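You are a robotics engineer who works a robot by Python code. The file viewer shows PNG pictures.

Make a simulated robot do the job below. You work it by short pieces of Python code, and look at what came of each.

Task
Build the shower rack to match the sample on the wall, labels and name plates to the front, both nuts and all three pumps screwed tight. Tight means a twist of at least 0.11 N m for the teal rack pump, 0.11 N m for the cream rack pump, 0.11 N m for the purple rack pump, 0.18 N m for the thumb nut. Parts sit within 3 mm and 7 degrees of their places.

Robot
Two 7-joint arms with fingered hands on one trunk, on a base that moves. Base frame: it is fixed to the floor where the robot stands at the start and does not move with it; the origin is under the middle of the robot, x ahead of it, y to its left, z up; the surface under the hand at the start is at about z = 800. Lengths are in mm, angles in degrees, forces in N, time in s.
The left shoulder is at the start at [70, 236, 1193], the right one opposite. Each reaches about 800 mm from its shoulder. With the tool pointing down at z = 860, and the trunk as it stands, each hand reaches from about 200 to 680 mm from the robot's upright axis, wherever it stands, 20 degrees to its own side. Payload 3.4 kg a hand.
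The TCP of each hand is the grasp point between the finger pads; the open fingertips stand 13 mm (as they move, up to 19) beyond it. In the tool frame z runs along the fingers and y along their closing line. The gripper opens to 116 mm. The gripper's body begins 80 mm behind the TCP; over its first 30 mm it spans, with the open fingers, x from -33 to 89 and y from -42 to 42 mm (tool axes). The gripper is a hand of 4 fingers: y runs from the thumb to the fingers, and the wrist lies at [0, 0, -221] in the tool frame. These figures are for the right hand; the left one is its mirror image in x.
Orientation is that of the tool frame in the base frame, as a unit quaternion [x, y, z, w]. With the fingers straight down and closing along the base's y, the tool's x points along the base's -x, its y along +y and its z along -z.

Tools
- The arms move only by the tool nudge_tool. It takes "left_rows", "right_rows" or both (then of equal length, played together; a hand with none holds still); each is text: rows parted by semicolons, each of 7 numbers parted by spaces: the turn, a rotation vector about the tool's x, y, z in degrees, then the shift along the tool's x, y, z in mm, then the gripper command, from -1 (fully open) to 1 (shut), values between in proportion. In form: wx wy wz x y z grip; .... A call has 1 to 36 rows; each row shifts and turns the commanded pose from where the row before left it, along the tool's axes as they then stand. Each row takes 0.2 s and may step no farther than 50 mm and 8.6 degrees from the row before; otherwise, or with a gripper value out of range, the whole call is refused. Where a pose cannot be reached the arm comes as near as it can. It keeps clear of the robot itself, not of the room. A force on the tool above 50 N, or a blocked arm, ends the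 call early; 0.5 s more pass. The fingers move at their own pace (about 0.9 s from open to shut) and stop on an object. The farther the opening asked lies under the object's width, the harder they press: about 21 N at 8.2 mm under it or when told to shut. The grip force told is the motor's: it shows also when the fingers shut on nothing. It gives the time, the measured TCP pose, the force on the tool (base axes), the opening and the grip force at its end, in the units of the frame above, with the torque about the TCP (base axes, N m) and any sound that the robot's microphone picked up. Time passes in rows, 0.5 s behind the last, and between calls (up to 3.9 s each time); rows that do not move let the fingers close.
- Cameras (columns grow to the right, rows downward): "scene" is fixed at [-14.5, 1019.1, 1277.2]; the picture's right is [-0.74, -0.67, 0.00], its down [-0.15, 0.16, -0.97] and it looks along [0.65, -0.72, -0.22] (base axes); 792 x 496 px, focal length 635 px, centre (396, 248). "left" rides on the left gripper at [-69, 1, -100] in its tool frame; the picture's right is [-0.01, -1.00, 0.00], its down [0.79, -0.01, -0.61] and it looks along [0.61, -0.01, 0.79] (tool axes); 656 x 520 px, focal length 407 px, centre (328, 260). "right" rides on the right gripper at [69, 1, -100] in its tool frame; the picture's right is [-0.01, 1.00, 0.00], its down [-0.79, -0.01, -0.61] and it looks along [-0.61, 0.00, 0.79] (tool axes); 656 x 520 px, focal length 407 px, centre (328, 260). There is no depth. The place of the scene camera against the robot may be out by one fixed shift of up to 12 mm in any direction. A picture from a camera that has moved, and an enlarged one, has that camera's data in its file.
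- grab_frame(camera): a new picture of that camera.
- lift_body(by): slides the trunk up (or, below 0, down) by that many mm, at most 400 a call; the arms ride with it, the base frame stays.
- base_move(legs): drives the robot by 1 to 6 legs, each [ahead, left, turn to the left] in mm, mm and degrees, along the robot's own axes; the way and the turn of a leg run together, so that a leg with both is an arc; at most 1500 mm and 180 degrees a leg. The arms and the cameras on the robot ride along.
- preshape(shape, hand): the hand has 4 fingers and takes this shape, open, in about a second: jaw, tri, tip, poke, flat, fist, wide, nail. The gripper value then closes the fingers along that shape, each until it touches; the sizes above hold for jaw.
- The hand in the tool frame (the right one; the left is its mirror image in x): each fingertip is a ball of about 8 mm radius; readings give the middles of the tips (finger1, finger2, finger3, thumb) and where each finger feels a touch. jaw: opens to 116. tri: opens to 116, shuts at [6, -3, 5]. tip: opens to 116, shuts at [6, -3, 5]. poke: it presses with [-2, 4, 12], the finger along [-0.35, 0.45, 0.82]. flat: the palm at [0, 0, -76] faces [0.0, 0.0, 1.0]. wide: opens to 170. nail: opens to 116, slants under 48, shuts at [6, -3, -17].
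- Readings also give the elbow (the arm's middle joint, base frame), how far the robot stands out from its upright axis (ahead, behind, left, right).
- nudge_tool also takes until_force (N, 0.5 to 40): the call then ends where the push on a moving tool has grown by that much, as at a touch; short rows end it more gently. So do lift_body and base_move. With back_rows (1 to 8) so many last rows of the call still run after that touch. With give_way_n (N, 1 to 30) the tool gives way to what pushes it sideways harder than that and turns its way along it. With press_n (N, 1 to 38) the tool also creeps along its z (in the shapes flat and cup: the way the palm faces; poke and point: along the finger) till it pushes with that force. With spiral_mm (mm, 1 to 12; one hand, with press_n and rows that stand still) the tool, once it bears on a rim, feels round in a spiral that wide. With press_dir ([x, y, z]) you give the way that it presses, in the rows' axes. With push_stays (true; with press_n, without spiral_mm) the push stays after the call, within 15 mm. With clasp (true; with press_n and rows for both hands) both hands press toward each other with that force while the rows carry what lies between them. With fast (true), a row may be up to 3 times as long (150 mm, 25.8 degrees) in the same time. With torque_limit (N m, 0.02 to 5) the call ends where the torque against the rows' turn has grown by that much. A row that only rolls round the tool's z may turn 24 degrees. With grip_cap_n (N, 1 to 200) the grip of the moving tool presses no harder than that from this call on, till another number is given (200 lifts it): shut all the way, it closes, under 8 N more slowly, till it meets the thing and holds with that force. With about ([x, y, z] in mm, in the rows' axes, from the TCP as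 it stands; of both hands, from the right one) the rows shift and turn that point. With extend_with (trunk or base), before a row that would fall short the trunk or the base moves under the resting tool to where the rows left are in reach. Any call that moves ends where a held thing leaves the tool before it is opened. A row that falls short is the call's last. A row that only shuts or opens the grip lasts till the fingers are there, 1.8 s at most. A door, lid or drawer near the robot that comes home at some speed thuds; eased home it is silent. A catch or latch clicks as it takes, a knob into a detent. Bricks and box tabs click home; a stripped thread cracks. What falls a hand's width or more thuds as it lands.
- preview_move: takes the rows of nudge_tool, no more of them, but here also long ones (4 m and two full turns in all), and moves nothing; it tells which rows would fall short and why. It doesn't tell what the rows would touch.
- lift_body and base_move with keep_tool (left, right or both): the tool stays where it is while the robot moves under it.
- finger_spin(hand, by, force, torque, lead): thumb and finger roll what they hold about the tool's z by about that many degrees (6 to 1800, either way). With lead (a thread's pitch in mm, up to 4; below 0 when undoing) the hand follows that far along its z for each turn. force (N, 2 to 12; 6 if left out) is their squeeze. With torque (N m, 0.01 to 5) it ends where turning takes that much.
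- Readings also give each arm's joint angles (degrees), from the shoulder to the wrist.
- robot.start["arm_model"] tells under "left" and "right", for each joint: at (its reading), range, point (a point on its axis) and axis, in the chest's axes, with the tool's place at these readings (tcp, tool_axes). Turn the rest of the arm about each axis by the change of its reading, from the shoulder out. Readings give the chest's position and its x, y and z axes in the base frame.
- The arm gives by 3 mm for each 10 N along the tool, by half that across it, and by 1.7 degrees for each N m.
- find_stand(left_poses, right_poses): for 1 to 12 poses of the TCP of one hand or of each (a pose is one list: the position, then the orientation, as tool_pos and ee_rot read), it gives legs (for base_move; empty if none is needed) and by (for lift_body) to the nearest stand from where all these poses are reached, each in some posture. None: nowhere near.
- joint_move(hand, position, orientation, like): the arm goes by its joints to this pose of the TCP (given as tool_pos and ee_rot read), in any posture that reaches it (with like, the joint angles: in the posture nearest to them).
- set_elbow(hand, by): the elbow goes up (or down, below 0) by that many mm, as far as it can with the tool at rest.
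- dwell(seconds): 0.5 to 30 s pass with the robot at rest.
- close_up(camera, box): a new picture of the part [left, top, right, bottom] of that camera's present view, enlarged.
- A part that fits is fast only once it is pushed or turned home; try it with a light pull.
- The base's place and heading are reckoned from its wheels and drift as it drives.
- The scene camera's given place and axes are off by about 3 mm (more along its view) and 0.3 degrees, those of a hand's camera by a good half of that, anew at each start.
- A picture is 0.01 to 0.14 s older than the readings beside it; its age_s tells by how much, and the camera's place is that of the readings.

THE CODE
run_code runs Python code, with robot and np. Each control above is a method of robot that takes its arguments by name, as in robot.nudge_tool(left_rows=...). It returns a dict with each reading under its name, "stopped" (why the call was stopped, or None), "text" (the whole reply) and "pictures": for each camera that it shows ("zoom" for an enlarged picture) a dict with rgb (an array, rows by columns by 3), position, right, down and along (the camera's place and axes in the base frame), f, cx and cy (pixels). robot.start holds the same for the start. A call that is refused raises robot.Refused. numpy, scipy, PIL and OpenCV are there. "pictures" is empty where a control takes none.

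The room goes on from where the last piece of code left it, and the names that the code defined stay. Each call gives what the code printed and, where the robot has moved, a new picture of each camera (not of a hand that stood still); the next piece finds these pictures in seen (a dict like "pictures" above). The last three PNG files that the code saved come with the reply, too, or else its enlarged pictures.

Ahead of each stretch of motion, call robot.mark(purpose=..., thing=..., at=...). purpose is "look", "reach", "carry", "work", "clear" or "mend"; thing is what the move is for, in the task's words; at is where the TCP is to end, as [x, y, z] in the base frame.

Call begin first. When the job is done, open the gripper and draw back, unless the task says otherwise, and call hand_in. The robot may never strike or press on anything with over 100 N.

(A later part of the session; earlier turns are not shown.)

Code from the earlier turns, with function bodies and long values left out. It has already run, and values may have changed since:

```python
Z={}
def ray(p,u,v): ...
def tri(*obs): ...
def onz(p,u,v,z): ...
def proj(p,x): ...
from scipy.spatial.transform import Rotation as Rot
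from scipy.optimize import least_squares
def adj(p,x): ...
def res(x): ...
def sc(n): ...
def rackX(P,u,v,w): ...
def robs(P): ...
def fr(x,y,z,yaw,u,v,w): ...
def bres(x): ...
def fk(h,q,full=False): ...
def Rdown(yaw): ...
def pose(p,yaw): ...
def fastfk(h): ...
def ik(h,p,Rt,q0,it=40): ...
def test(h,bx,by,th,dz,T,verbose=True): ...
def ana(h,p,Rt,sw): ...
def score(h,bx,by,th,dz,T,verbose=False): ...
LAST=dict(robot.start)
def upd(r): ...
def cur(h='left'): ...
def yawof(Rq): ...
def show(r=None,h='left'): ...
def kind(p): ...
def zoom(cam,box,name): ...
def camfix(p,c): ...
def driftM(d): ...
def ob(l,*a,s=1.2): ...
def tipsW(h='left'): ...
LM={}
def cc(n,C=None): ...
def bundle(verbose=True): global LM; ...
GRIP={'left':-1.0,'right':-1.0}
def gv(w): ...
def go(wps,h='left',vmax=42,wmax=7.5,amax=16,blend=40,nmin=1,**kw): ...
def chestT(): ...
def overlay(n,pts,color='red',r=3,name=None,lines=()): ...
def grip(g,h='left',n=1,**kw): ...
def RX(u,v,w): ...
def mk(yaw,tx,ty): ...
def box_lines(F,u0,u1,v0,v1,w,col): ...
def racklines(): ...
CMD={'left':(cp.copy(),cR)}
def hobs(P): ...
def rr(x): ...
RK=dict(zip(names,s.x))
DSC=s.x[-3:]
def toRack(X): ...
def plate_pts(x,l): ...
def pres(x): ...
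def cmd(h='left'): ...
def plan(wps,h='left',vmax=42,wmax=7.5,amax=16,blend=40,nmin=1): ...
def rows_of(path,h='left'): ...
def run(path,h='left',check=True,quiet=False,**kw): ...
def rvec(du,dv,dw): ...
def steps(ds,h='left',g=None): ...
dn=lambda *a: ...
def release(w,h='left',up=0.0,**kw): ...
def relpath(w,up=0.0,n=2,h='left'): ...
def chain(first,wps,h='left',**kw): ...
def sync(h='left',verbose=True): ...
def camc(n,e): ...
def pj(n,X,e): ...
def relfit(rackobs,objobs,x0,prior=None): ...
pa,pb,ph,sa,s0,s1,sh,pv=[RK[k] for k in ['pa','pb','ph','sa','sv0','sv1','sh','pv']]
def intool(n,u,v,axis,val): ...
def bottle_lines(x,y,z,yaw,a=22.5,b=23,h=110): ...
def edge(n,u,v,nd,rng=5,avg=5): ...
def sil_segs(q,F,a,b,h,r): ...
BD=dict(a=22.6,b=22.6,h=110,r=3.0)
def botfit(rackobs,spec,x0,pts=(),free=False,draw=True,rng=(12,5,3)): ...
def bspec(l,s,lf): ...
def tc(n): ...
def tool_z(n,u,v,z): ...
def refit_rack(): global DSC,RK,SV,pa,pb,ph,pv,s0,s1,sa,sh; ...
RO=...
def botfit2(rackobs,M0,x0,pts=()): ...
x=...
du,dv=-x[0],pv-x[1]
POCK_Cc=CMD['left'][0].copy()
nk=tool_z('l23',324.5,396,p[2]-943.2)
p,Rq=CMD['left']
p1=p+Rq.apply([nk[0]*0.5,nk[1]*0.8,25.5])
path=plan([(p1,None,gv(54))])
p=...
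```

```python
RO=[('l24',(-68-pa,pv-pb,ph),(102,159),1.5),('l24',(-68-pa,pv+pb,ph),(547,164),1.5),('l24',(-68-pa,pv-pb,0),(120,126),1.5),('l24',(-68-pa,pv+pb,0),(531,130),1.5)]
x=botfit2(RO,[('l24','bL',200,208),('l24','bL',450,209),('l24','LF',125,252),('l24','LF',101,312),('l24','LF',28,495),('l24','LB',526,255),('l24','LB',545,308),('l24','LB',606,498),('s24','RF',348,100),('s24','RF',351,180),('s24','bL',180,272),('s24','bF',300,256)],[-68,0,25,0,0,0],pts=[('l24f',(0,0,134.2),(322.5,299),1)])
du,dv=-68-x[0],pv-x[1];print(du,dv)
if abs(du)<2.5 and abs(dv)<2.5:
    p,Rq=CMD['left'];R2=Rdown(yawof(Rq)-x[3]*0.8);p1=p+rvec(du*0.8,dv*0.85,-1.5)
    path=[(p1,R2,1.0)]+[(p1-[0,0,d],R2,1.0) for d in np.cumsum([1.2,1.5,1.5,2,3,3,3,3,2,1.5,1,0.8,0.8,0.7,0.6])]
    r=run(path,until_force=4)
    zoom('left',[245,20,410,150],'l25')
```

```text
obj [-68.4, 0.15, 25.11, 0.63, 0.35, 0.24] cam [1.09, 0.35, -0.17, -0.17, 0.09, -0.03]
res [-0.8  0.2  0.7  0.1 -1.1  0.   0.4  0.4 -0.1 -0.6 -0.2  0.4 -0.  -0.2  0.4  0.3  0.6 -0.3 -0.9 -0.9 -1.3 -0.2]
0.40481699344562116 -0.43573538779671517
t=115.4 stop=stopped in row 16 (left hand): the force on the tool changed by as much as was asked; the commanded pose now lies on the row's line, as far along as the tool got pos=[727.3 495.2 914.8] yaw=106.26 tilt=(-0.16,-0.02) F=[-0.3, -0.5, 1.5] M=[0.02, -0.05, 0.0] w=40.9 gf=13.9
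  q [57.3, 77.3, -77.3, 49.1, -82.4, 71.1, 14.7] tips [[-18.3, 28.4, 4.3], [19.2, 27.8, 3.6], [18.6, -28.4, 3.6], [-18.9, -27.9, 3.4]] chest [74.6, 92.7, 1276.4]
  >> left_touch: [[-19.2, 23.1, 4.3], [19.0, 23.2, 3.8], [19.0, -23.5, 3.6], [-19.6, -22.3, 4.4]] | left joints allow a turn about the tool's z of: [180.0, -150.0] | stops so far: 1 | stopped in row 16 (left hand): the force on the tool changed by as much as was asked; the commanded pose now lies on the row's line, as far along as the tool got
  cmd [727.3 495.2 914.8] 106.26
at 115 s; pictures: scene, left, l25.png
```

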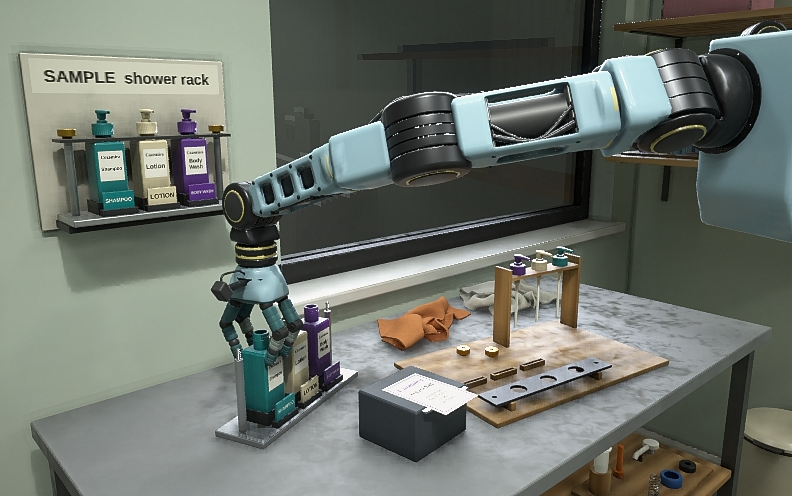

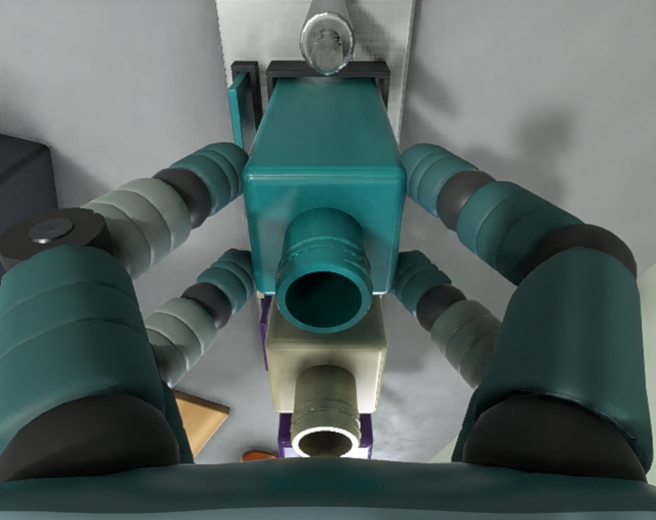

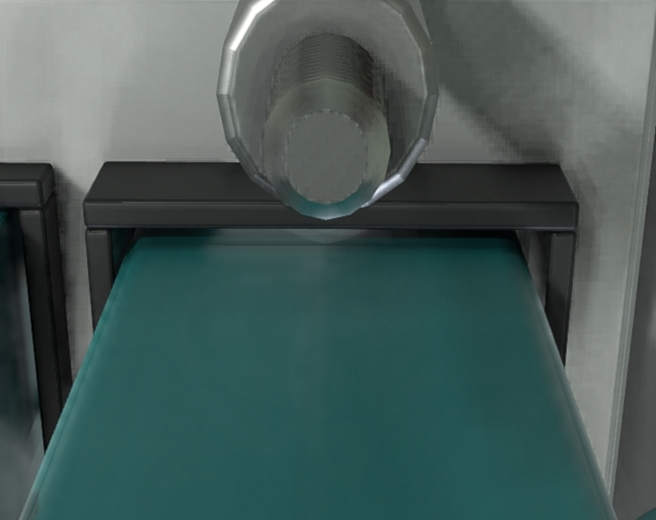

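```python
CMD['left']=sync();POCK_Tc=CMD['left'][0].copy()
p=CMD['left'][0]
robot.mark(purpose='clear',thing='teal bottle',at=[p[0],p[1],975])
run(relpath(58),check=False,quiet=True)
bc=np.mean([LM[f'bh{i}'] for i in range(5)],0);d=LM['bh0']-LM['bh4'];by=np.degrees(np.arctan2(d[1],d[0]));print(bc,by,np.linalg.norm(d))
robot.mark(purpose='reach',thing='retaining bar',at=[bc[0],bc[1],829])
go([([p[0],p[1],985],None),([bc[0]+30,bc[1]+40,965],by+2),([bc[0],bc[1],900],by),([bc[0],bc[1],855],None)],blend=35)
Z['l26f']=dict(robot.grab_frame(camera='left')['pictures']['left'],cam='left')
zoom('scene',[225,290,357,373],'s26')
zoom('left',[220,0,440,240],'l26a');zoom('left',[240,270,420,450],'l26b')
```

```text
sync [727.  495.7 915.1] 106.09 [-0.13, -0.12] was [727.3 495.2 914.8] 106.26 meas [727.3 495.2 914.8] 20
[450.6 124.4 827. ] 75.7916480946024 239.5200278089183
t=120.7 stop=None pos=[451.8 122.5 855.8] yaw=76.03 tilt=(0.18,0.14) F=[-0.5, -0.9, 0.2] M=[0.01, 0.0, -0.02] w=57.9 gf=0.1
  q [49.0, 62.1, -87.4, 125.0, -126.1, 74.5, 82.1] tips [[-18.6, 37.1, 4.6], [19.2, 37.1, 4.4], [18.9, -36.6, 4.5], [-18.7, -36.7, 3.4]] chest [73.6, 91.1, 1275.1]
  >> left joints allow a turn about the tool's z of: [260.0, -90.0] | stops so far: 1
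  cmd [450.6 124.4 855. ] 75.79
at 121 s; pictures: scene, left, s26.png, l26a.png, l26b.png
```

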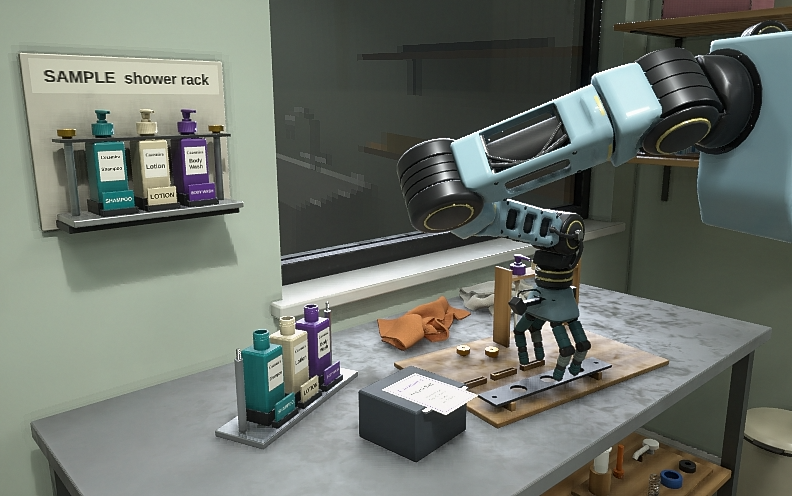

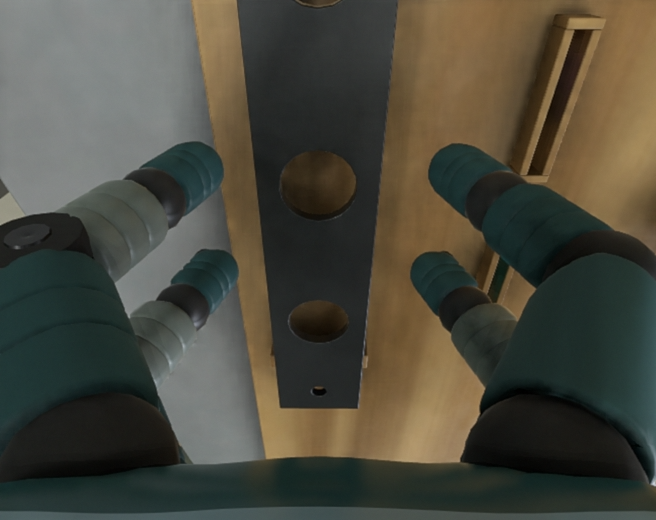

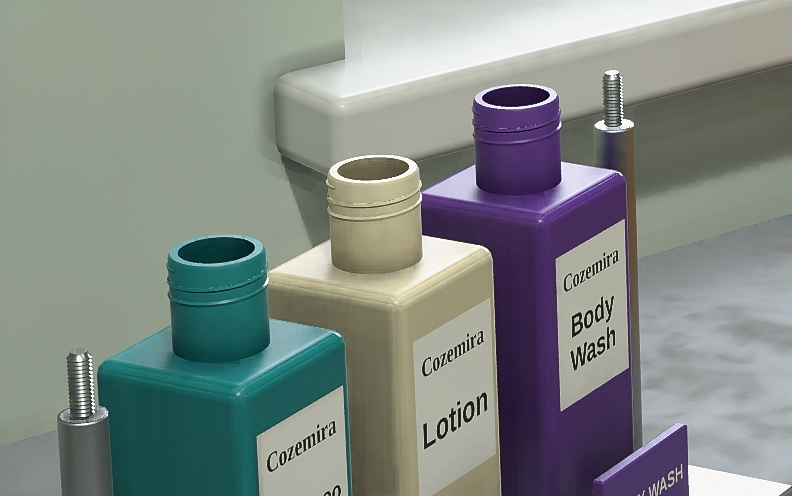

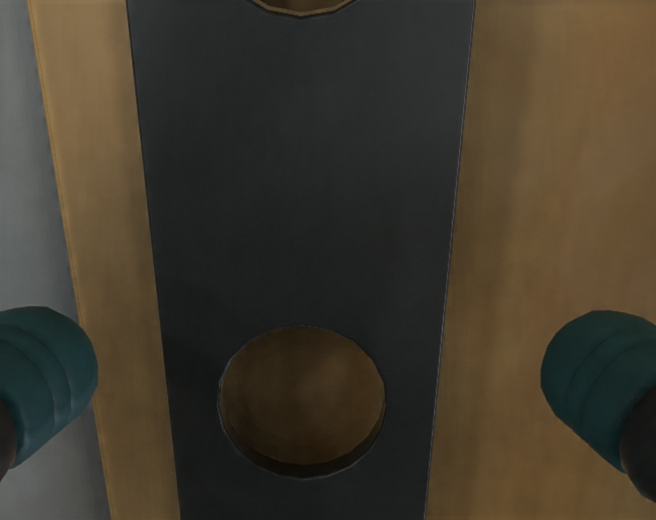

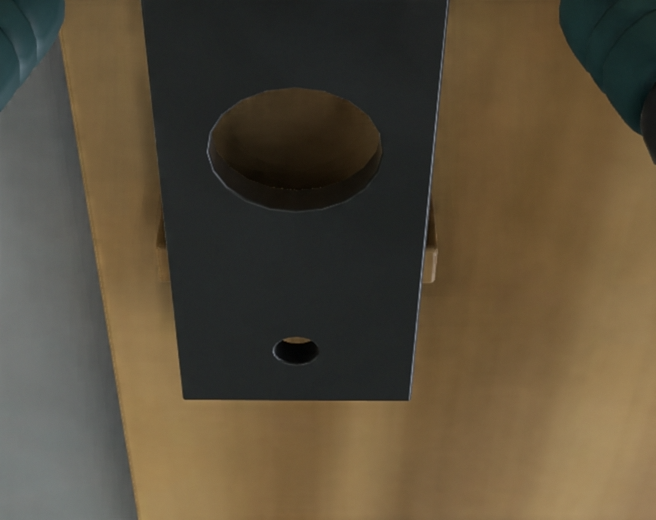

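```python
p,Rq=cur();dz=p[2]-827
def hole(n,t,b,l,r_,z):
    T_,B_,L_,R_=[tool_z(n,*uv,z) for uv in (t,b,l,r_)];return np.array([(T_[0]+B_[0])/2,(L_[1]+R_[1])/2,B_[0]-T_[0],L_[1]-R_[1]])
for z in [dz-1,dz,dz+1]:
    print(z,hole('l26a',(301,325),(301,478),(219,400),(385,400),z),hole('l26b',(295,87),(295,211),(208,150),(382,150),z),hole('l26b',(296,337),(296,365),(273,351),(319,351),z),tool_z('l26a',301,17,z),tool_z('l26b',183,399,z),tool_z('l26b',410,400,z),tool_z('l26a',128,2,z),tool_z('l26a',475,2,z))
for nm,uv in [('T',(216,250)),('C',(374,170)),('P',(516,97))]:
    q=cc('s26');print(nm,toRack(onz(q,*uv,RK['z']+134.2+DSC[2])-DSC))
for uv in [(79,352),(612,73)]: print(toRack(onz(cc('s26'),*uv,RK['z']+RK['Hs']+DSC[2])-DSC))
```

```text
27.799999999999955 [-1.4  2.4 27.5 26.9] [66.7  2.5 27.8 27.3] [119.1   2.6   8.6   8.5] [-55.4   2.3  27.8] [134.7  24.4  27.8] [134.7 -19.3  27.8] [-56.8  23.7  27.8] [-57.2 -19.4  27.8]
28.799999999999955 [-0.8  2.4 27.7 27.1] [67.7  2.6 28.  27.5] [120.6   2.6   8.7   8.5] [-55.3   2.3  28.8] [136.2  24.6  28.8] [136.2 -19.4  28.8] [-56.7  23.9  28.8] [-57.1 -19.5  28.8]
29.799999999999955 [-0.3  2.5 27.9 27.3] [68.7  2.6 28.2 27.7] [122.    2.7   8.8   8.6] [-55.2   2.3  29.8] [137.8  24.8  29.8] [137.8 -19.6  29.8] [-56.6  24.1  29.8] [-57.  -19.7  29.8]
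T [-65.3   1.2 134.2]
C [  1.9   0.8 134.2]
P [ 70.6   1.  134.2]
[-120.3   -0.3  127.3]
[119.6  -0.1 127.3]
at 121 s; pictures: none, as the robot has not moved
```

```python
p,Rq=CMD['left'];p1=p+Rq.apply([-1.2,2.2,25.6])
path=plan([(p1,None,gv(53))]);path.append((p1,Rq,1.0))
run(path,grip_cap_n=18)
zoom('scene',[480,330,612,413],'s27')
Z['l27f']=dict(robot.grab_frame(camera='left')['pictures']['left'],cam='left')
```

```text
t=123.5 stop=None pos=[450.2 126.4 829.7] yaw=76.03 tilt=(0.18,0.14) F=[-0.6, 0.7, 0.3] M=[-0.03, 0.03, -0.01] w=39.1 gf=17.9
  q [46.4, 60.6, -88.7, 121.5, -129.0, 71.4, 81.9] tips [[-19.3, 26.6, 4.8], [19.2, 27.6, 3.5], [18.8, -27.0, 4.2], [-19.5, -26.2, 3.5]] chest [73.7, 91.1, 1275.1]
  >> left_touch: [[-19.2, 22.1, 4.3], [19.0, 21.9, 4.3], [19.4, -21.7, 3.3], [-18.8, -22.4, 4.0]] | left joints allow a turn about the tool's z of: [270.0, -130.0] | stops so far: 1
  cmd [448.7 126.1 829.4] 75.79
at 123 s; pictures: scene, left, s27.png
```

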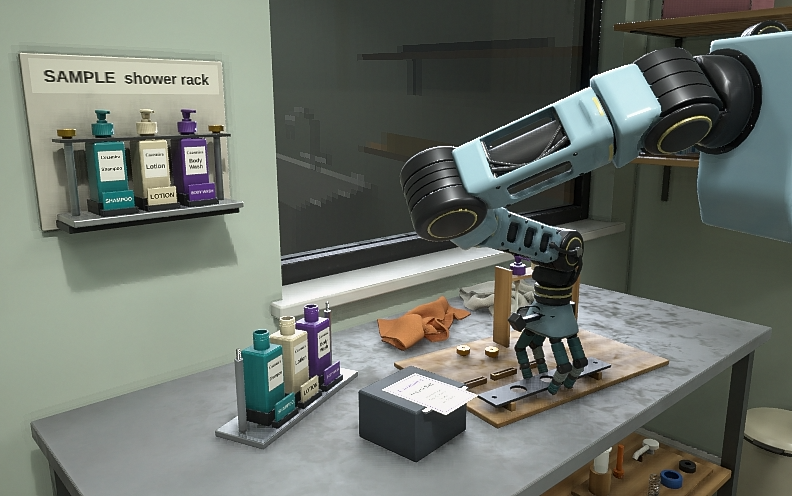

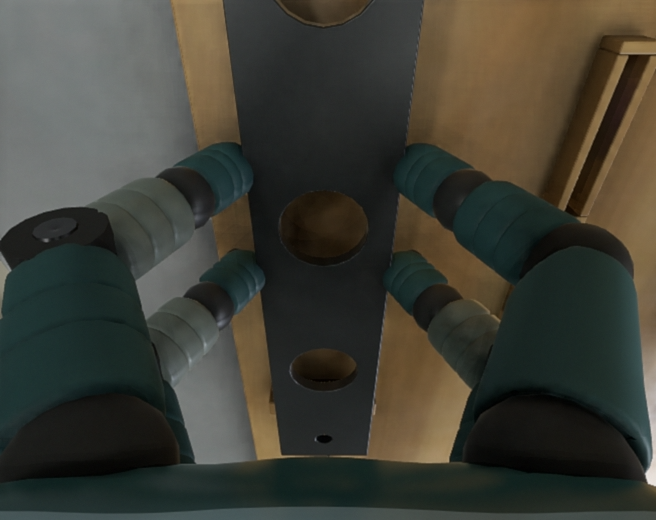

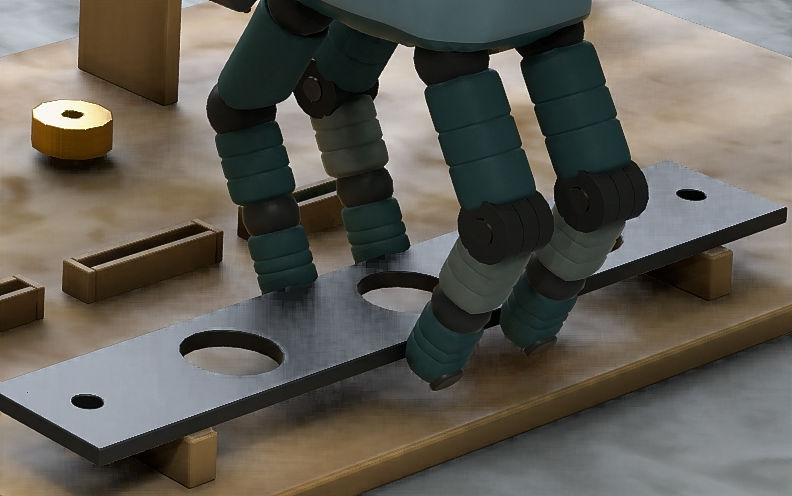

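```python
p,Rq=CMD['left'];t=POCK_Cc
robot.mark(purpose='carry',thing='retaining bar',at=[t[0],t[1],928])
go([(p+[0,0,40],None),(p+[25,25,130],78),([t[0]-30,t[1]-15,1000],104),([t[0],t[1],985],106.56),([t[0],t[1],955.5],None)],blend=40,vmax=34,amax=10)
Z['l28f']=dict(robot.grab_frame(camera='left')['pictures']['left'],cam='left')
zoom('left',[235,140,415,290],'l28a');zoom('left',[250,330,400,470],'l28b')
zoom('scene',[215,285,347,368],'s28')
```

```text
t=128.6 stop=None pos=[747.  431.6 956.7] yaw=106.99 tilt=(0.04,0.25) F=[0.0, -1.0, -0.5] M=[-0.01, 0.01, -0.01] w=39.1 gf=17.9
  q [60.1, 75.5, -69.7, 57.6, -91.6, 78.6, 26.5] tips [[-19.3, 26.6, 4.8], [19.2, 27.6, 3.5], [18.8, -27.0, 4.2], [-18.9, -26.3, 3.4]] chest [74.6, 93.1, 1278.4]
  >> left_touch: [[-18.8, 21.8, 5.0], [19.2, 21.7, 4.0], [18.8, -22.2, 4.5], [-19.5, -22.2, 3.8]] | left joints allow a turn about the tool's z of: [190.0, -140.0] | stops so far: 1
  cmd [747.4 430.8 955.5] 106.56
at 129 s; pictures: scene, left, l28a.png, l28b.png, s28.png
```

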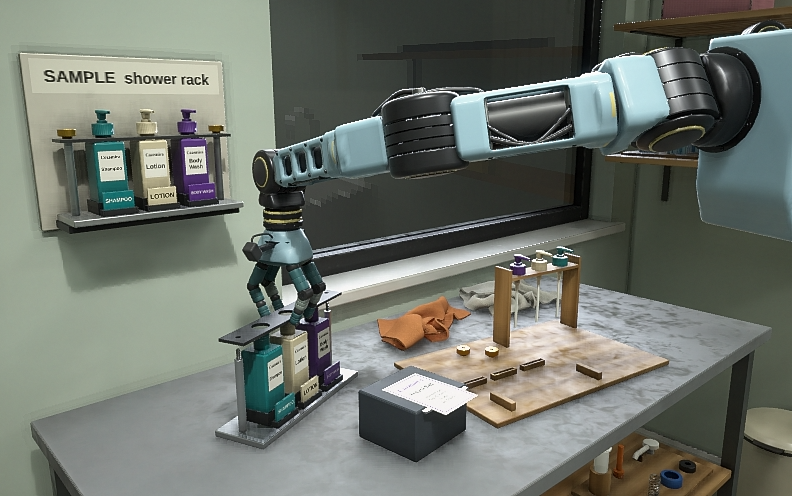

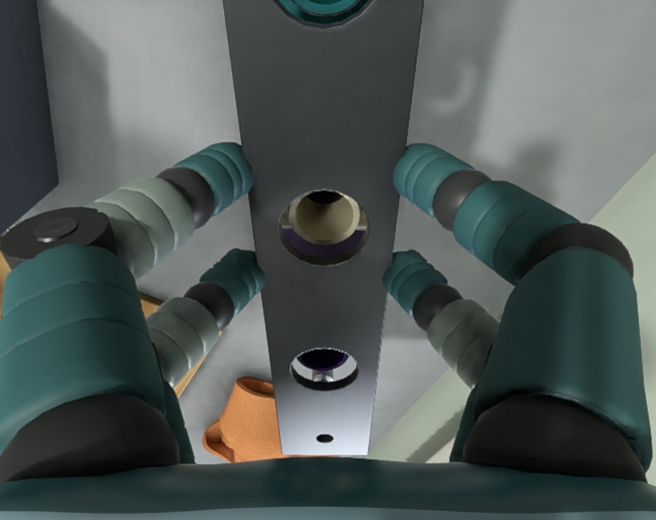

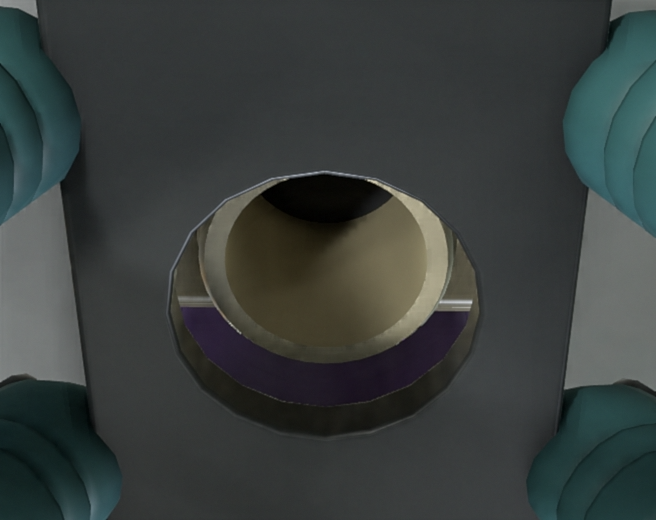

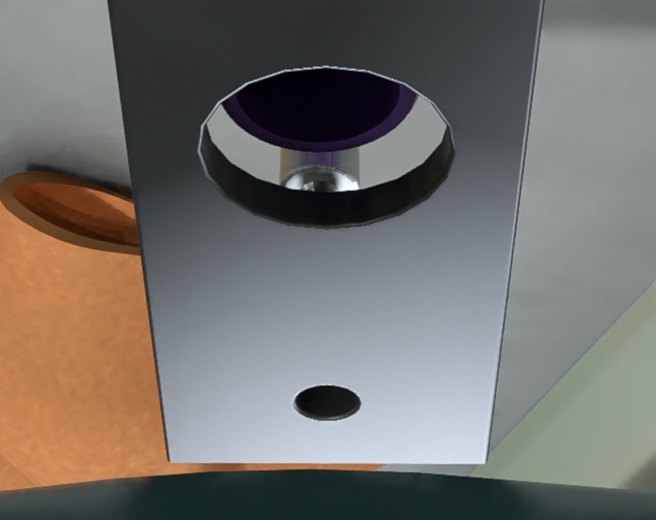

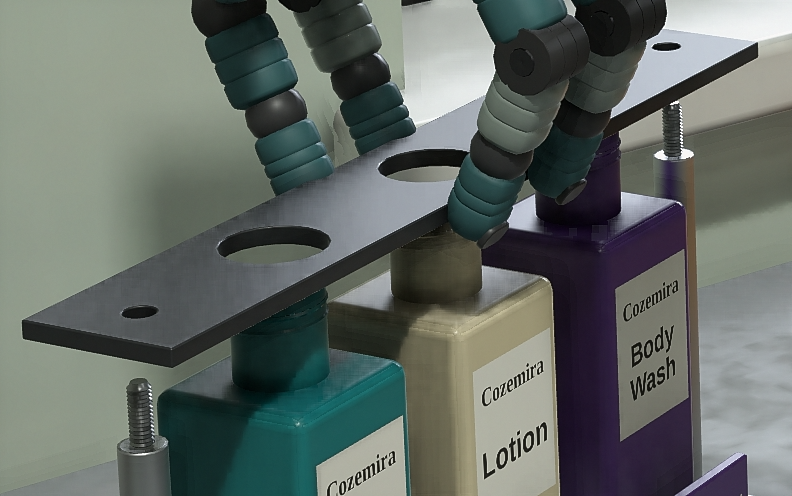

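```python
for z in [1.0,1.8]:
    print(z,hole('l28a',(325,171),(325,437),(168,300),(483,305),z),hole('l28b',(327,66),(327,228),(198,150),(455,152),z),hole('l28b',(327,384),(327,421),(293,403),(361,403),z),tool_z('l28f',325,27,z))
zn=11.5
print('cream neck',tool_z('l28a',204,262,zn),tool_z('l28a',448,264,zn),tool_z('l28a',326,364,zn),'purple far',tool_z('l28b',321,152,zn),'teal far',tool_z('l28f',325.5,16,zn))
print('post',intool('l28b',320,168,0,113.5), )
o,d=ray(tc('l28b'),320,168);print(o+d*(113.5-o[0])/d[0])
def sfit(obs,x0):
    def f(x):
        Rm=Rot.from_euler('zxy',x[3:6],degrees=True)
        return np.concatenate([(pj(n,RX(*(x[:3]+Rm.apply(l))),None)-uv)/sg for n,l,uv,sg in obs]+[x[4:6]/0.4,[(x[2]-x0[2])/0.5]])
    s=least_squares(f,x0);print(np.round(s.x,2).tolist(),s.fun);return s.x
x=sfit([('s28',(-120,0,0),(140,312),1),('s28',(120,0,0),(666,46),1),('s28',(-68,0,0),(274,245),1),('s28',(-136,22,0),(22,320),1),('s28',(-136,-22,0),(172,349),1),('s28',(136,-22,0),(758,42),1)],[0,0,145,0,0,0])
print([pj('s28',RX(u,0,RK['Hs']),None) for u in (-120,120)])
```

```text
1.0 [-0.9  0.  27.4 27.2] [66.3 -0.3 27.8 27.8] [117.8  -0.6   9.    8.8] [-54.5   0.1   1. ]
1.8 [-0.4  0.  27.6 27.4] [67.3 -0.3 28.  28. ] [119.3  -0.6   9.1   8.8] [-54.4   0.1   1.8]
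cream neck [ 0.4 11.4 11.5] [  0.4 -11.3  11.5] [11.9  0.  11.5] purple far [80.2  0.3 11.5] teal far [-55.4   0.   11.5]
post [113.5   0.6  34. ]
[113.5   0.6  34.1]
[-0.49, -0.46, 144.75, 0.85, 0.15, 0.21] [ 0.1  0.2 -0.4  0.6  0.1 -0.5 -1.1  0.2  0.7 -0.   0.5 -0.6  0.4  0.5 -0.5]
[array([138.3, 381.3]), array([672.1, 102.4])]
at 129 s; pictures: none, as the robot has not moved
```

```python
p,Rq=CMD['left'];R2=Rdown(yawof(Rq)-0.65);p1=p+rvec(0.6,0.1,-1.0)
path=[(p1,R2,1.0)]+[(p1-[0,0,d],R2,1.0) for d in np.cumsum([1.5,1.5,1.5,2,2,2,2,2,2.5,2.5,2.5,2,1.2,1,0.8,0.8,0.7])]
r=run(path,until_force=5)
zoom('scene',[215,295,347,378],'s29')
zoom('left',[250,320,400,470],'l29b')
```

```text
t=132.5 stop=None pos=[747.7 429.8 928.5] yaw=106.26 tilt=(-0.11,0.23) F=[0.5, -0.2, 1.7] M=[0.0, 0.0, 0.08] w=39.5 gf=17.5
  q [57.3, 73.0, -70.3, 54.2, -90.7, 75.1, 24.6] tips [[-19.3, 26.6, 4.8], [19.2, 27.6, 3.5], [19.7, -26.1, 3.9], [-18.0, -25.2, 3.6]] chest [74.1, 92.7, 1278.4]
  >> left_touch: [[-19.0, 21.9, 4.9], [18.7, 21.8, 4.3], [19.2, -22.2, 3.9], [-16.5, -22.5, 3.7]] | left joints allow a turn about the tool's z of: [190.0, -140.0] | stops so far: 1
  cmd [747.7 430.3 926. ] 105.91
at 133 s; pictures: scene, left, s29.png, l29b.png
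```

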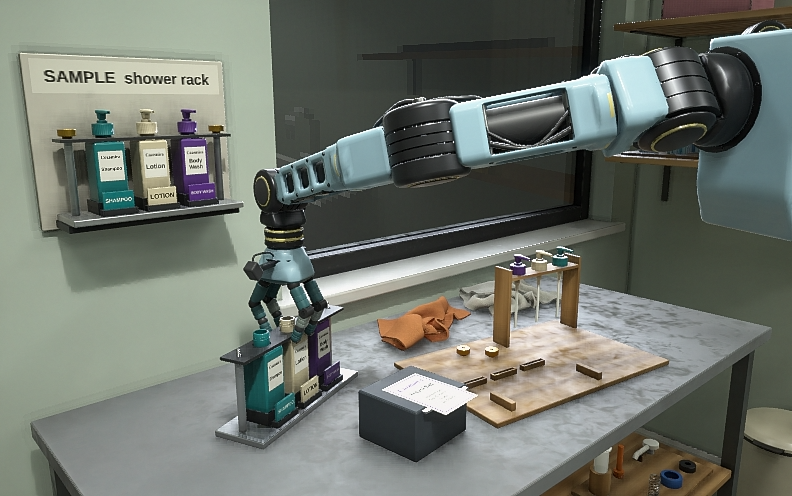

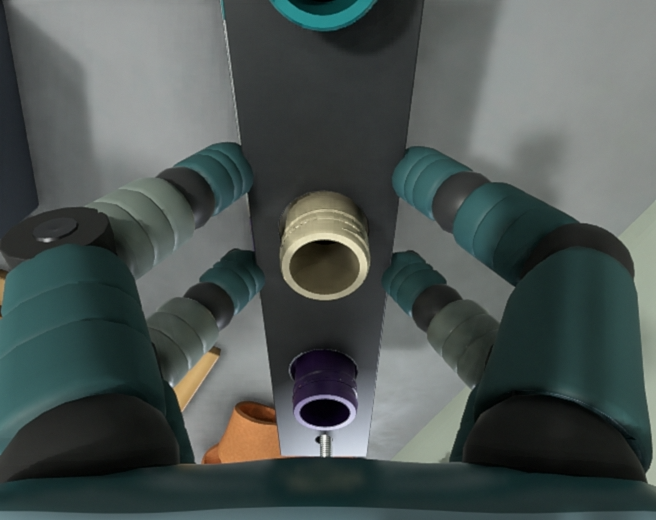

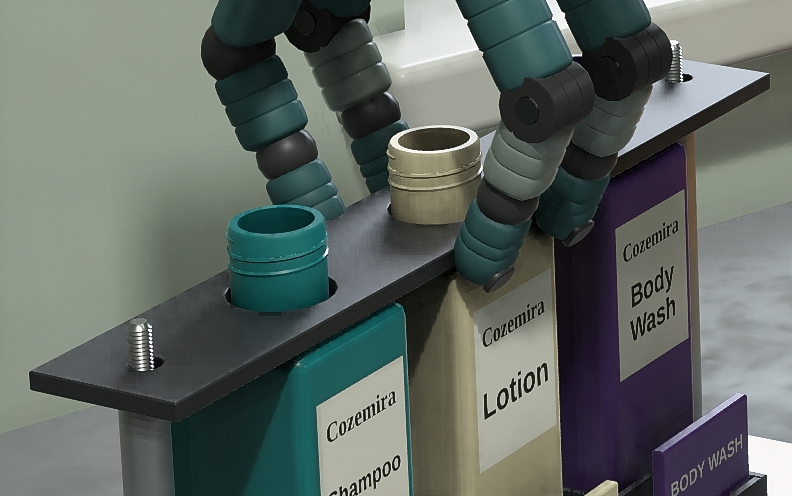

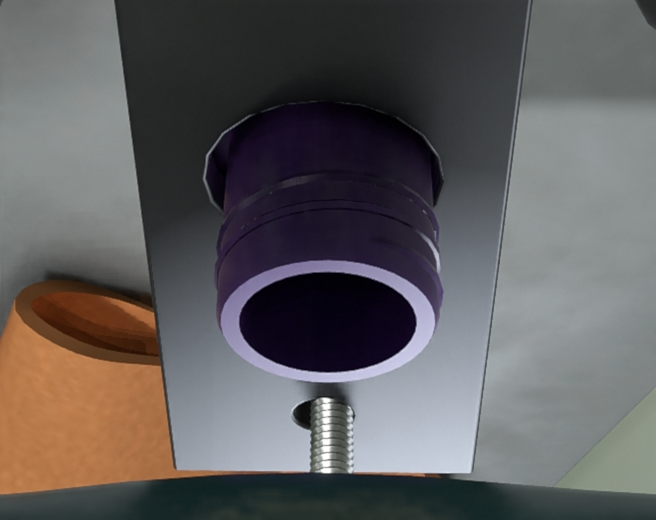

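```python
x=sfit([('s29',(-136,22,0),(29,371),1),('s29',(-136,-22,0),(175,403),1),('s29',(136,-22,0),(770,72),1)],[0,0,116.3,0,0,0])
p,Rq=CMD['left']
robot.mark(purpose='clear',thing='retaining bar',at=[p[0],p[1],985])
run(relpath(56,up=1.5),check=False,quiet=True)
nB=LM['nutB']
robot.mark(purpose='reach',thing='thumb nut',at=[nB[0],nB[1],822])
go([([p[0],p[1],990],None),([nB[0]+5,nB[1]+30,975],78,-0.6),([nB[0],nB[1]+5,900],76,-1)],blend=35)
r=upd(robot.preshape(shape='tip',hand='left'));GRIP['left']=-1.0;show(r)
zoom('scene',[400,250,560,370],'s30')
zoom('scene',[222,330,266,380],'s30r')
```

```text
[1.89, -0.12, 116.09, -0.16, 0.08, -0.03] [-1.1  0.1  0.9 -0.2  0.2 -0.1  0.2 -0.1 -0.4]
t=137.1 stop=None pos=[645.1  99.4 901. ] yaw=76.19 tilt=(0.02,0.16) F=[0.2, 0.5, 1.3] M=[0.01, 0.05, -0.01] w=115.7 gf=0.2
  q [61.0, 51.1, -77.2, 87.6, -107.8, 79.2, 51.0] tips [[-18.6, 66.6, 5.0], [19.2, 65.5, 5.1], [18.9, -65.4, 3.9], [-17.7, -65.8, 5.2]] chest [74.7, 91.6, 1276.7]
  >> left joints allow a turn about the tool's z of: [220.0, -120.0] | stops so far: 1
  cmd [645.3 101.4 900. ] 76.0
t=138.0 stop=None pos=[645.5  99.4 900.5] yaw=76.35 tilt=(0.02,0.16) F=[0.3, -0.5, 0.6] M=[0.0, 0.02, 0.01] w=115.7 gf=0.0
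  q [60.9, 51.1, -77.3, 87.5, -107.9, 79.1, 50.9] tips [[-18.6, 66.6, 5.0], [19.2, 65.5, 5.1], [18.9, -65.4, 3.9], [-17.7, -65.8, 5.2]] chest [74.8, 91.6, 1276.7]
  >> stops so far: 1
at 138 s; pictures: scene, left, s30.png, s30r.png
```

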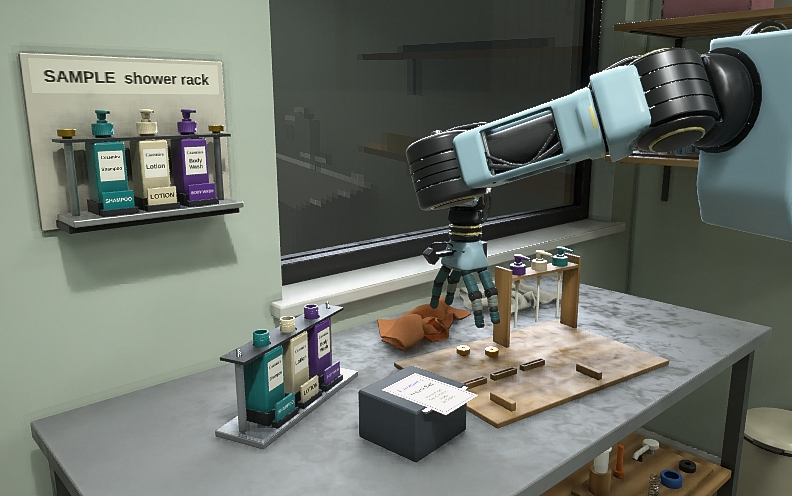

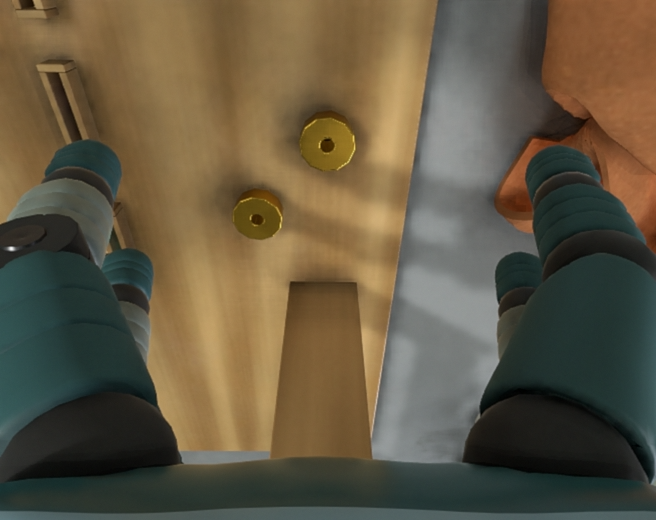

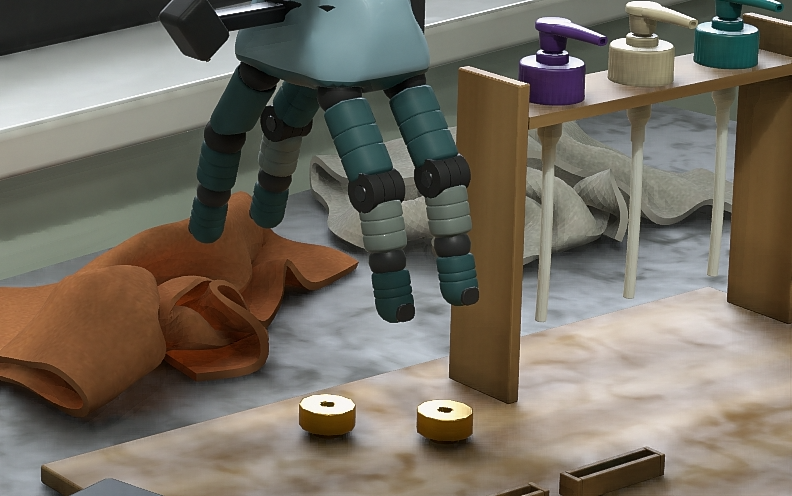

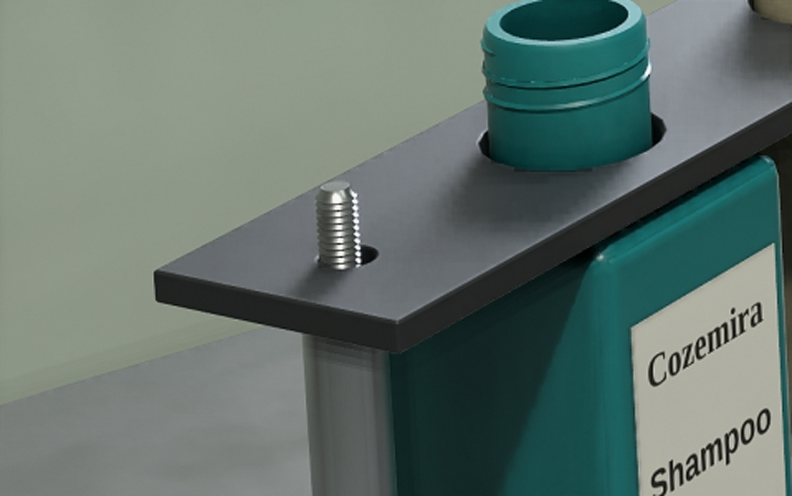

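```python
Z['l30']=dict(seen['left'],cam='left')
p,Rq=cur();nt=tool_z('l30',327,146,p[2]-822.4);print(nt,p+Rq.apply(nt))
p,Rq=CMD['left'];p1=p+Rq.apply([nt[0]+8.5,nt[1]+2.5,nt[2]-22])
go([(p1,None,gv(33))])
zoom('scene',[420,300,520,375],'s31')
Z['l31']=dict(robot.grab_frame(camera='left')['pictures']['left'],cam='left')
```

```text
[ 3.6 -0.7 78.1] [645.4  96.  822.4]
t=140.2 stop=None pos=[643.4  89.4 842.2] yaw=76.35 tilt=(0.02,0.16) F=[0.2, -0.1, -0.4] M=[0.01, -0.01, -0.06] w=31.4 gf=0.0
  q [56.6, 45.4, -79.3, 79.3, -110.9, 72.7, 49.8] tips [[-18.7, 23.9, 5.5], [19.2, 24.3, 5.4], [19.7, -23.5, 4.2], [-17.7, -24.2, 5.3]] chest [74.8, 91.5, 1276.7]
  >> left joints allow a turn about the tool's z of: [220.0, -120.0] | stops so far: 1
  cmd [640.7  90.1 843.9] 76.0
at 140 s; pictures: scene, left, s31.png
```

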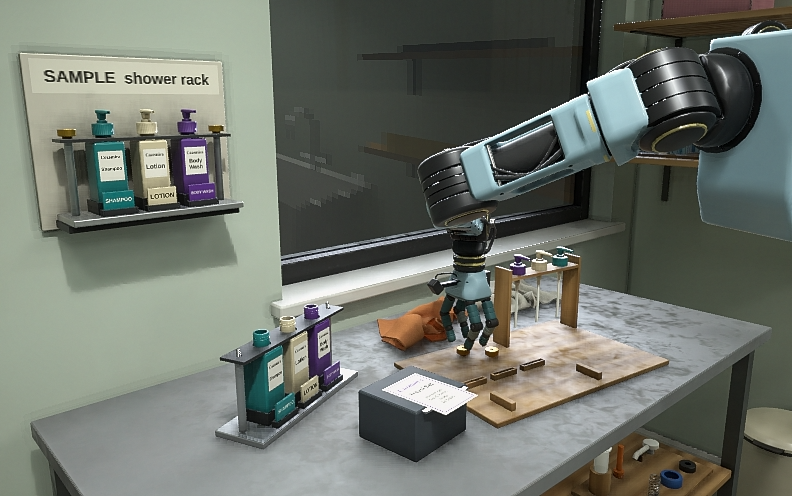

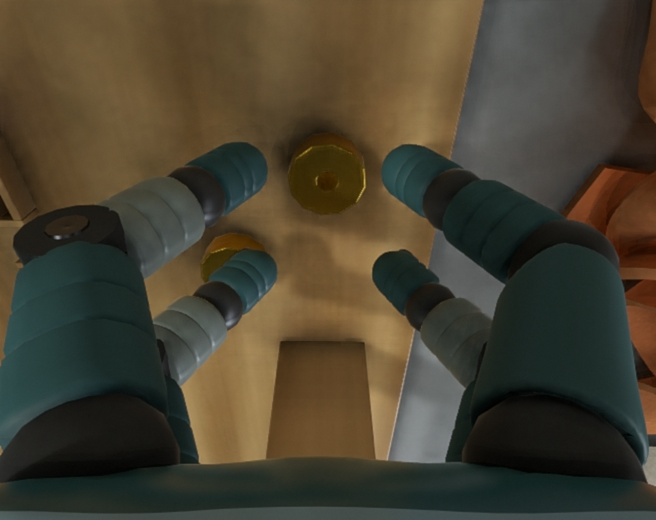

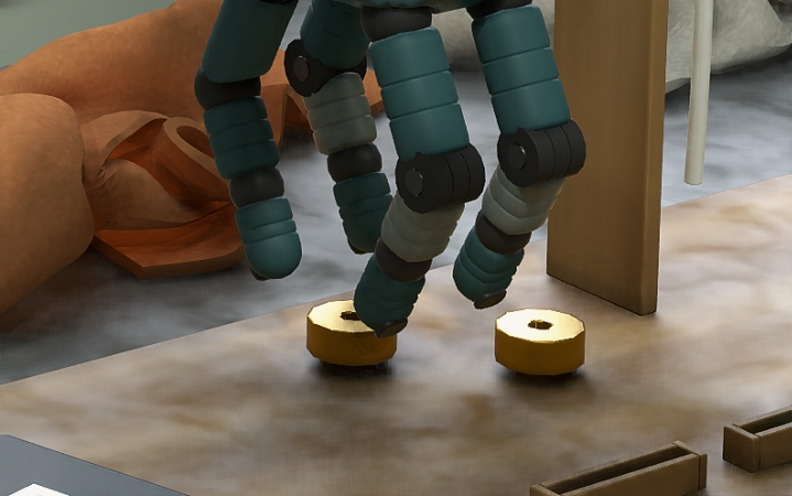

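```python
print(LAST['text']);sync()
for g in [0.6,1.0]: print(robot.preview_move(left_rows=f'0 0 0 0 0 0 {g}')['text'])
zoom('left',[250,110,410,240],'l31z')
```

```text
t: 140.2
left_tool_pos: [643.4, 89.4, 842.2]
left_ee_rot: [-0.618, 0.786, 0.001, 0.001]
left_force: [0.2, -0.1, -0.4]
left_moment: [0.01, -0.01, -0.06]
left_grip_width: 31.4
left_finger_force: 0.0
left_shape: tip
left_fingertips: [[-18.7, 23.9, 5.5], [19.2, 24.3, 5.4], [19.7, -23.5, 4.2], [-17.7, -24.2, 5.3]]
left_joint angles: [56.6, 45.4, -79.3, 79.3, -110.9, 72.7, 49.8]
left_elbow: [483.5, 334.0, 1169.1]
right_tool_pos: [289.6, -305.8, 1160.9]
right_ee_rot: [0.247, 0.969, 0.0, -0.001]
right_force: [-0.1, 0.7, -0.6]
right_moment: [-0.02, 0.0, 0.02]
right_grip_width: 115.8
right_finger_force: 0.1
right_shape: jaw
right_fingertips: [[19.1, 66.1, 5.1], [-19.2, 66.7, 4.8], [-18.8, -66.4, 5.7], [19.3, -66.2, 4.8]]
right_joint angles: [95.3, 67.1, -74.9, 123.2, 102.9, -105.4, -31.9]
right_elbow: [19.7, -423.4, 1295.7]
left joints allow a turn about the tool's z of: [220.0, -120.0]
trunk travel left (down, up): [-783.0, 157.0]
robot x, y, heading: [70.8, 90.0, -28.5]
stands out: [569.0, 263.0, 480.0, 545.0]
chest position: [74.8, 91.5, 1276.7]
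chest axes: [[0.878, -0.4787, -0.0026], [0.4787, 0.878, 0.0001], [0.0022, -0.0013, 1.0]]
stops so far: 1
sync [641.7  90.1 843.4] 76.24 [-0.15, 0.16] was [640.7  90.1 843.9] 76.0 meas [643.4  89.4 842.2] 24
every row is in reach
left fingertips at the last pose, as now bent (base frame): [[623.0, 114.0, 838.0], [614.0, 77.0, 838.0], [660.0, 66.0, 838.0], [669.0, 101.0, 838.0]]
every row is in reach
left fingertips at the last pose, as now bent (base frame): [[623.0, 114.0, 838.0], [614.0, 77.0, 838.0], [660.0, 66.0, 838.0], [669.0, 101.0, 838.0]]
at 140 s; pictures: scene, l31z.png
```

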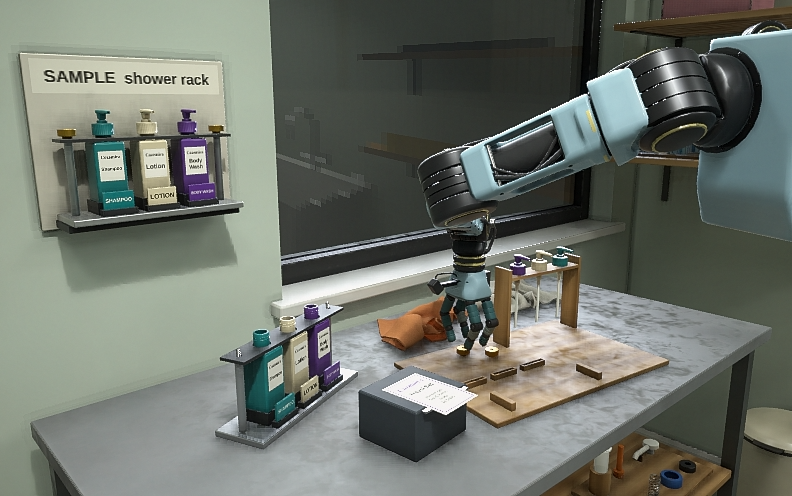

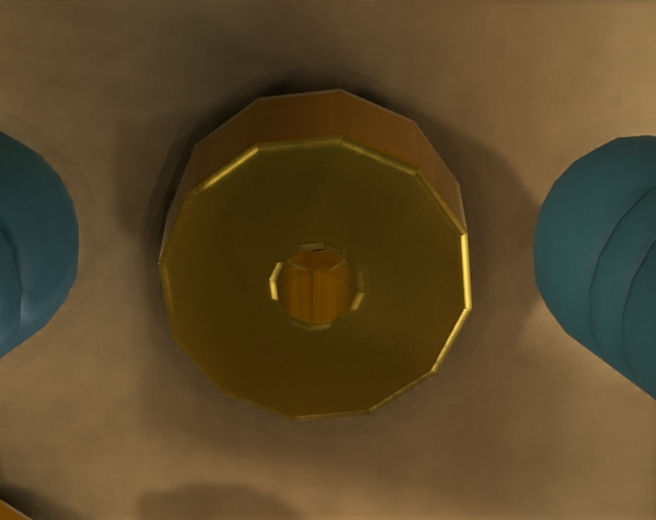

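```python
p,Rq=cur();dz=p[2]-822.4
V=np.array([tool_z('l31z',u,v,dz+0.3)[:2] for u,v in [(161,264),(189,190),(257,147),(342,140),(417,170),(464,234),(468,310),(435,372),(372,411),(297,419)]])
def circ(V):
    s=least_squares(lambda x:np.linalg.norm(V-x[:2],axis=1)-x[2],[*V.mean(0),12]);return s.x
c_=circ(V);an=np.degrees(np.arctan2(V[:,1]-c_[1],V[:,0]-c_[0]));print(c_,an,(an%30))
va=np.degrees(np.angle(np.exp(1j*np.radians(an*12)).mean()))/12  # vertex angle in tool frame
flat=(va+15-90+15)%30-15;print('flat normal from tool y',flat)
nutW=p+Rq.apply([c_[0],c_[1],dz]);print(nutW)
CMD['left']=sync();pc,Rc=CMD['left']
ny=yawof(Rc)-flat+30;print(ny)
bias=p-pc;print('bias',bias)
```

```text
[-7.4 -0.7 12.8] [  98.7  129.5  158.7 -171.1 -142.1 -111.8  -81.   -52.4  -22.9    6.8] [8.7 9.5 8.7 8.9 7.9 8.2 9.  7.6 7.1 6.8]
flat normal from tool y -6.760405883881404
[645.8  96.5 822.4]
sync [641.7  90.1 843.4] 76.24 [-0.15, 0.16] was [640.7  90.1 843.9] 76.0 meas [643.4  89.4 842.2] 24
112.99803178102856
bias [ 1.7 -0.7 -1.2]
at 140 s; pictures: scene
```

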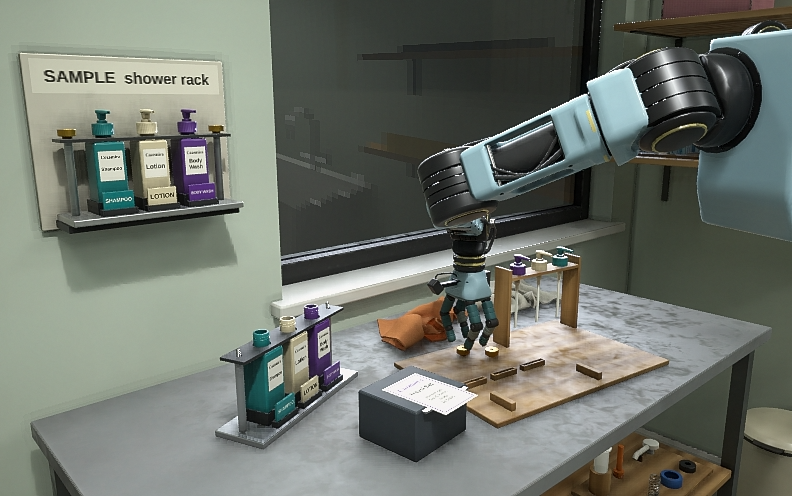

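```python
R2=Rdown(113);t=nutW-R2.apply([-18.7,0,0])-[0.8,-0.3,0]
robot.mark(purpose='reach',thing='thumb nut',at=[t[0],t[1],824])
go([([t[0],t[1],843],113,gv(36)),([t[0],t[1],826.5],None)],blend=8,vmax=30)
Z['l32']=dict(robot.grab_frame(camera='left')['pictures']['left'],cam='left')
zoom('left',[230,90,430,250],'l32z')
zoom('scene',[420,300,520,375],'s32')
```

```text
t=142.1 stop=None pos=[651.4  79.4 827.4] yaw=112.75 tilt=(-0.10,0.06) F=[-0.5, -0.1, 0.1] M=[0.01, -0.01, -0.04] w=34.6 gf=0.0
  q [55.5, 41.3, -78.0, 72.8, -111.7, 71.8, 83.7] tips [[-18.4, 25.7, 5.2], [19.4, 26.2, 5.2], [18.7, -26.0, 5.5], [-18.1, -25.4, 5.2]] chest [74.8, 91.4, 1276.6]
  >> left joints allow a turn about the tool's z of: [250.0, -90.0] | stops so far: 1
  cmd [652.3  79.6 826.5] 113.0
at 142 s; pictures: scene, left, l32z.png, s32.png
```

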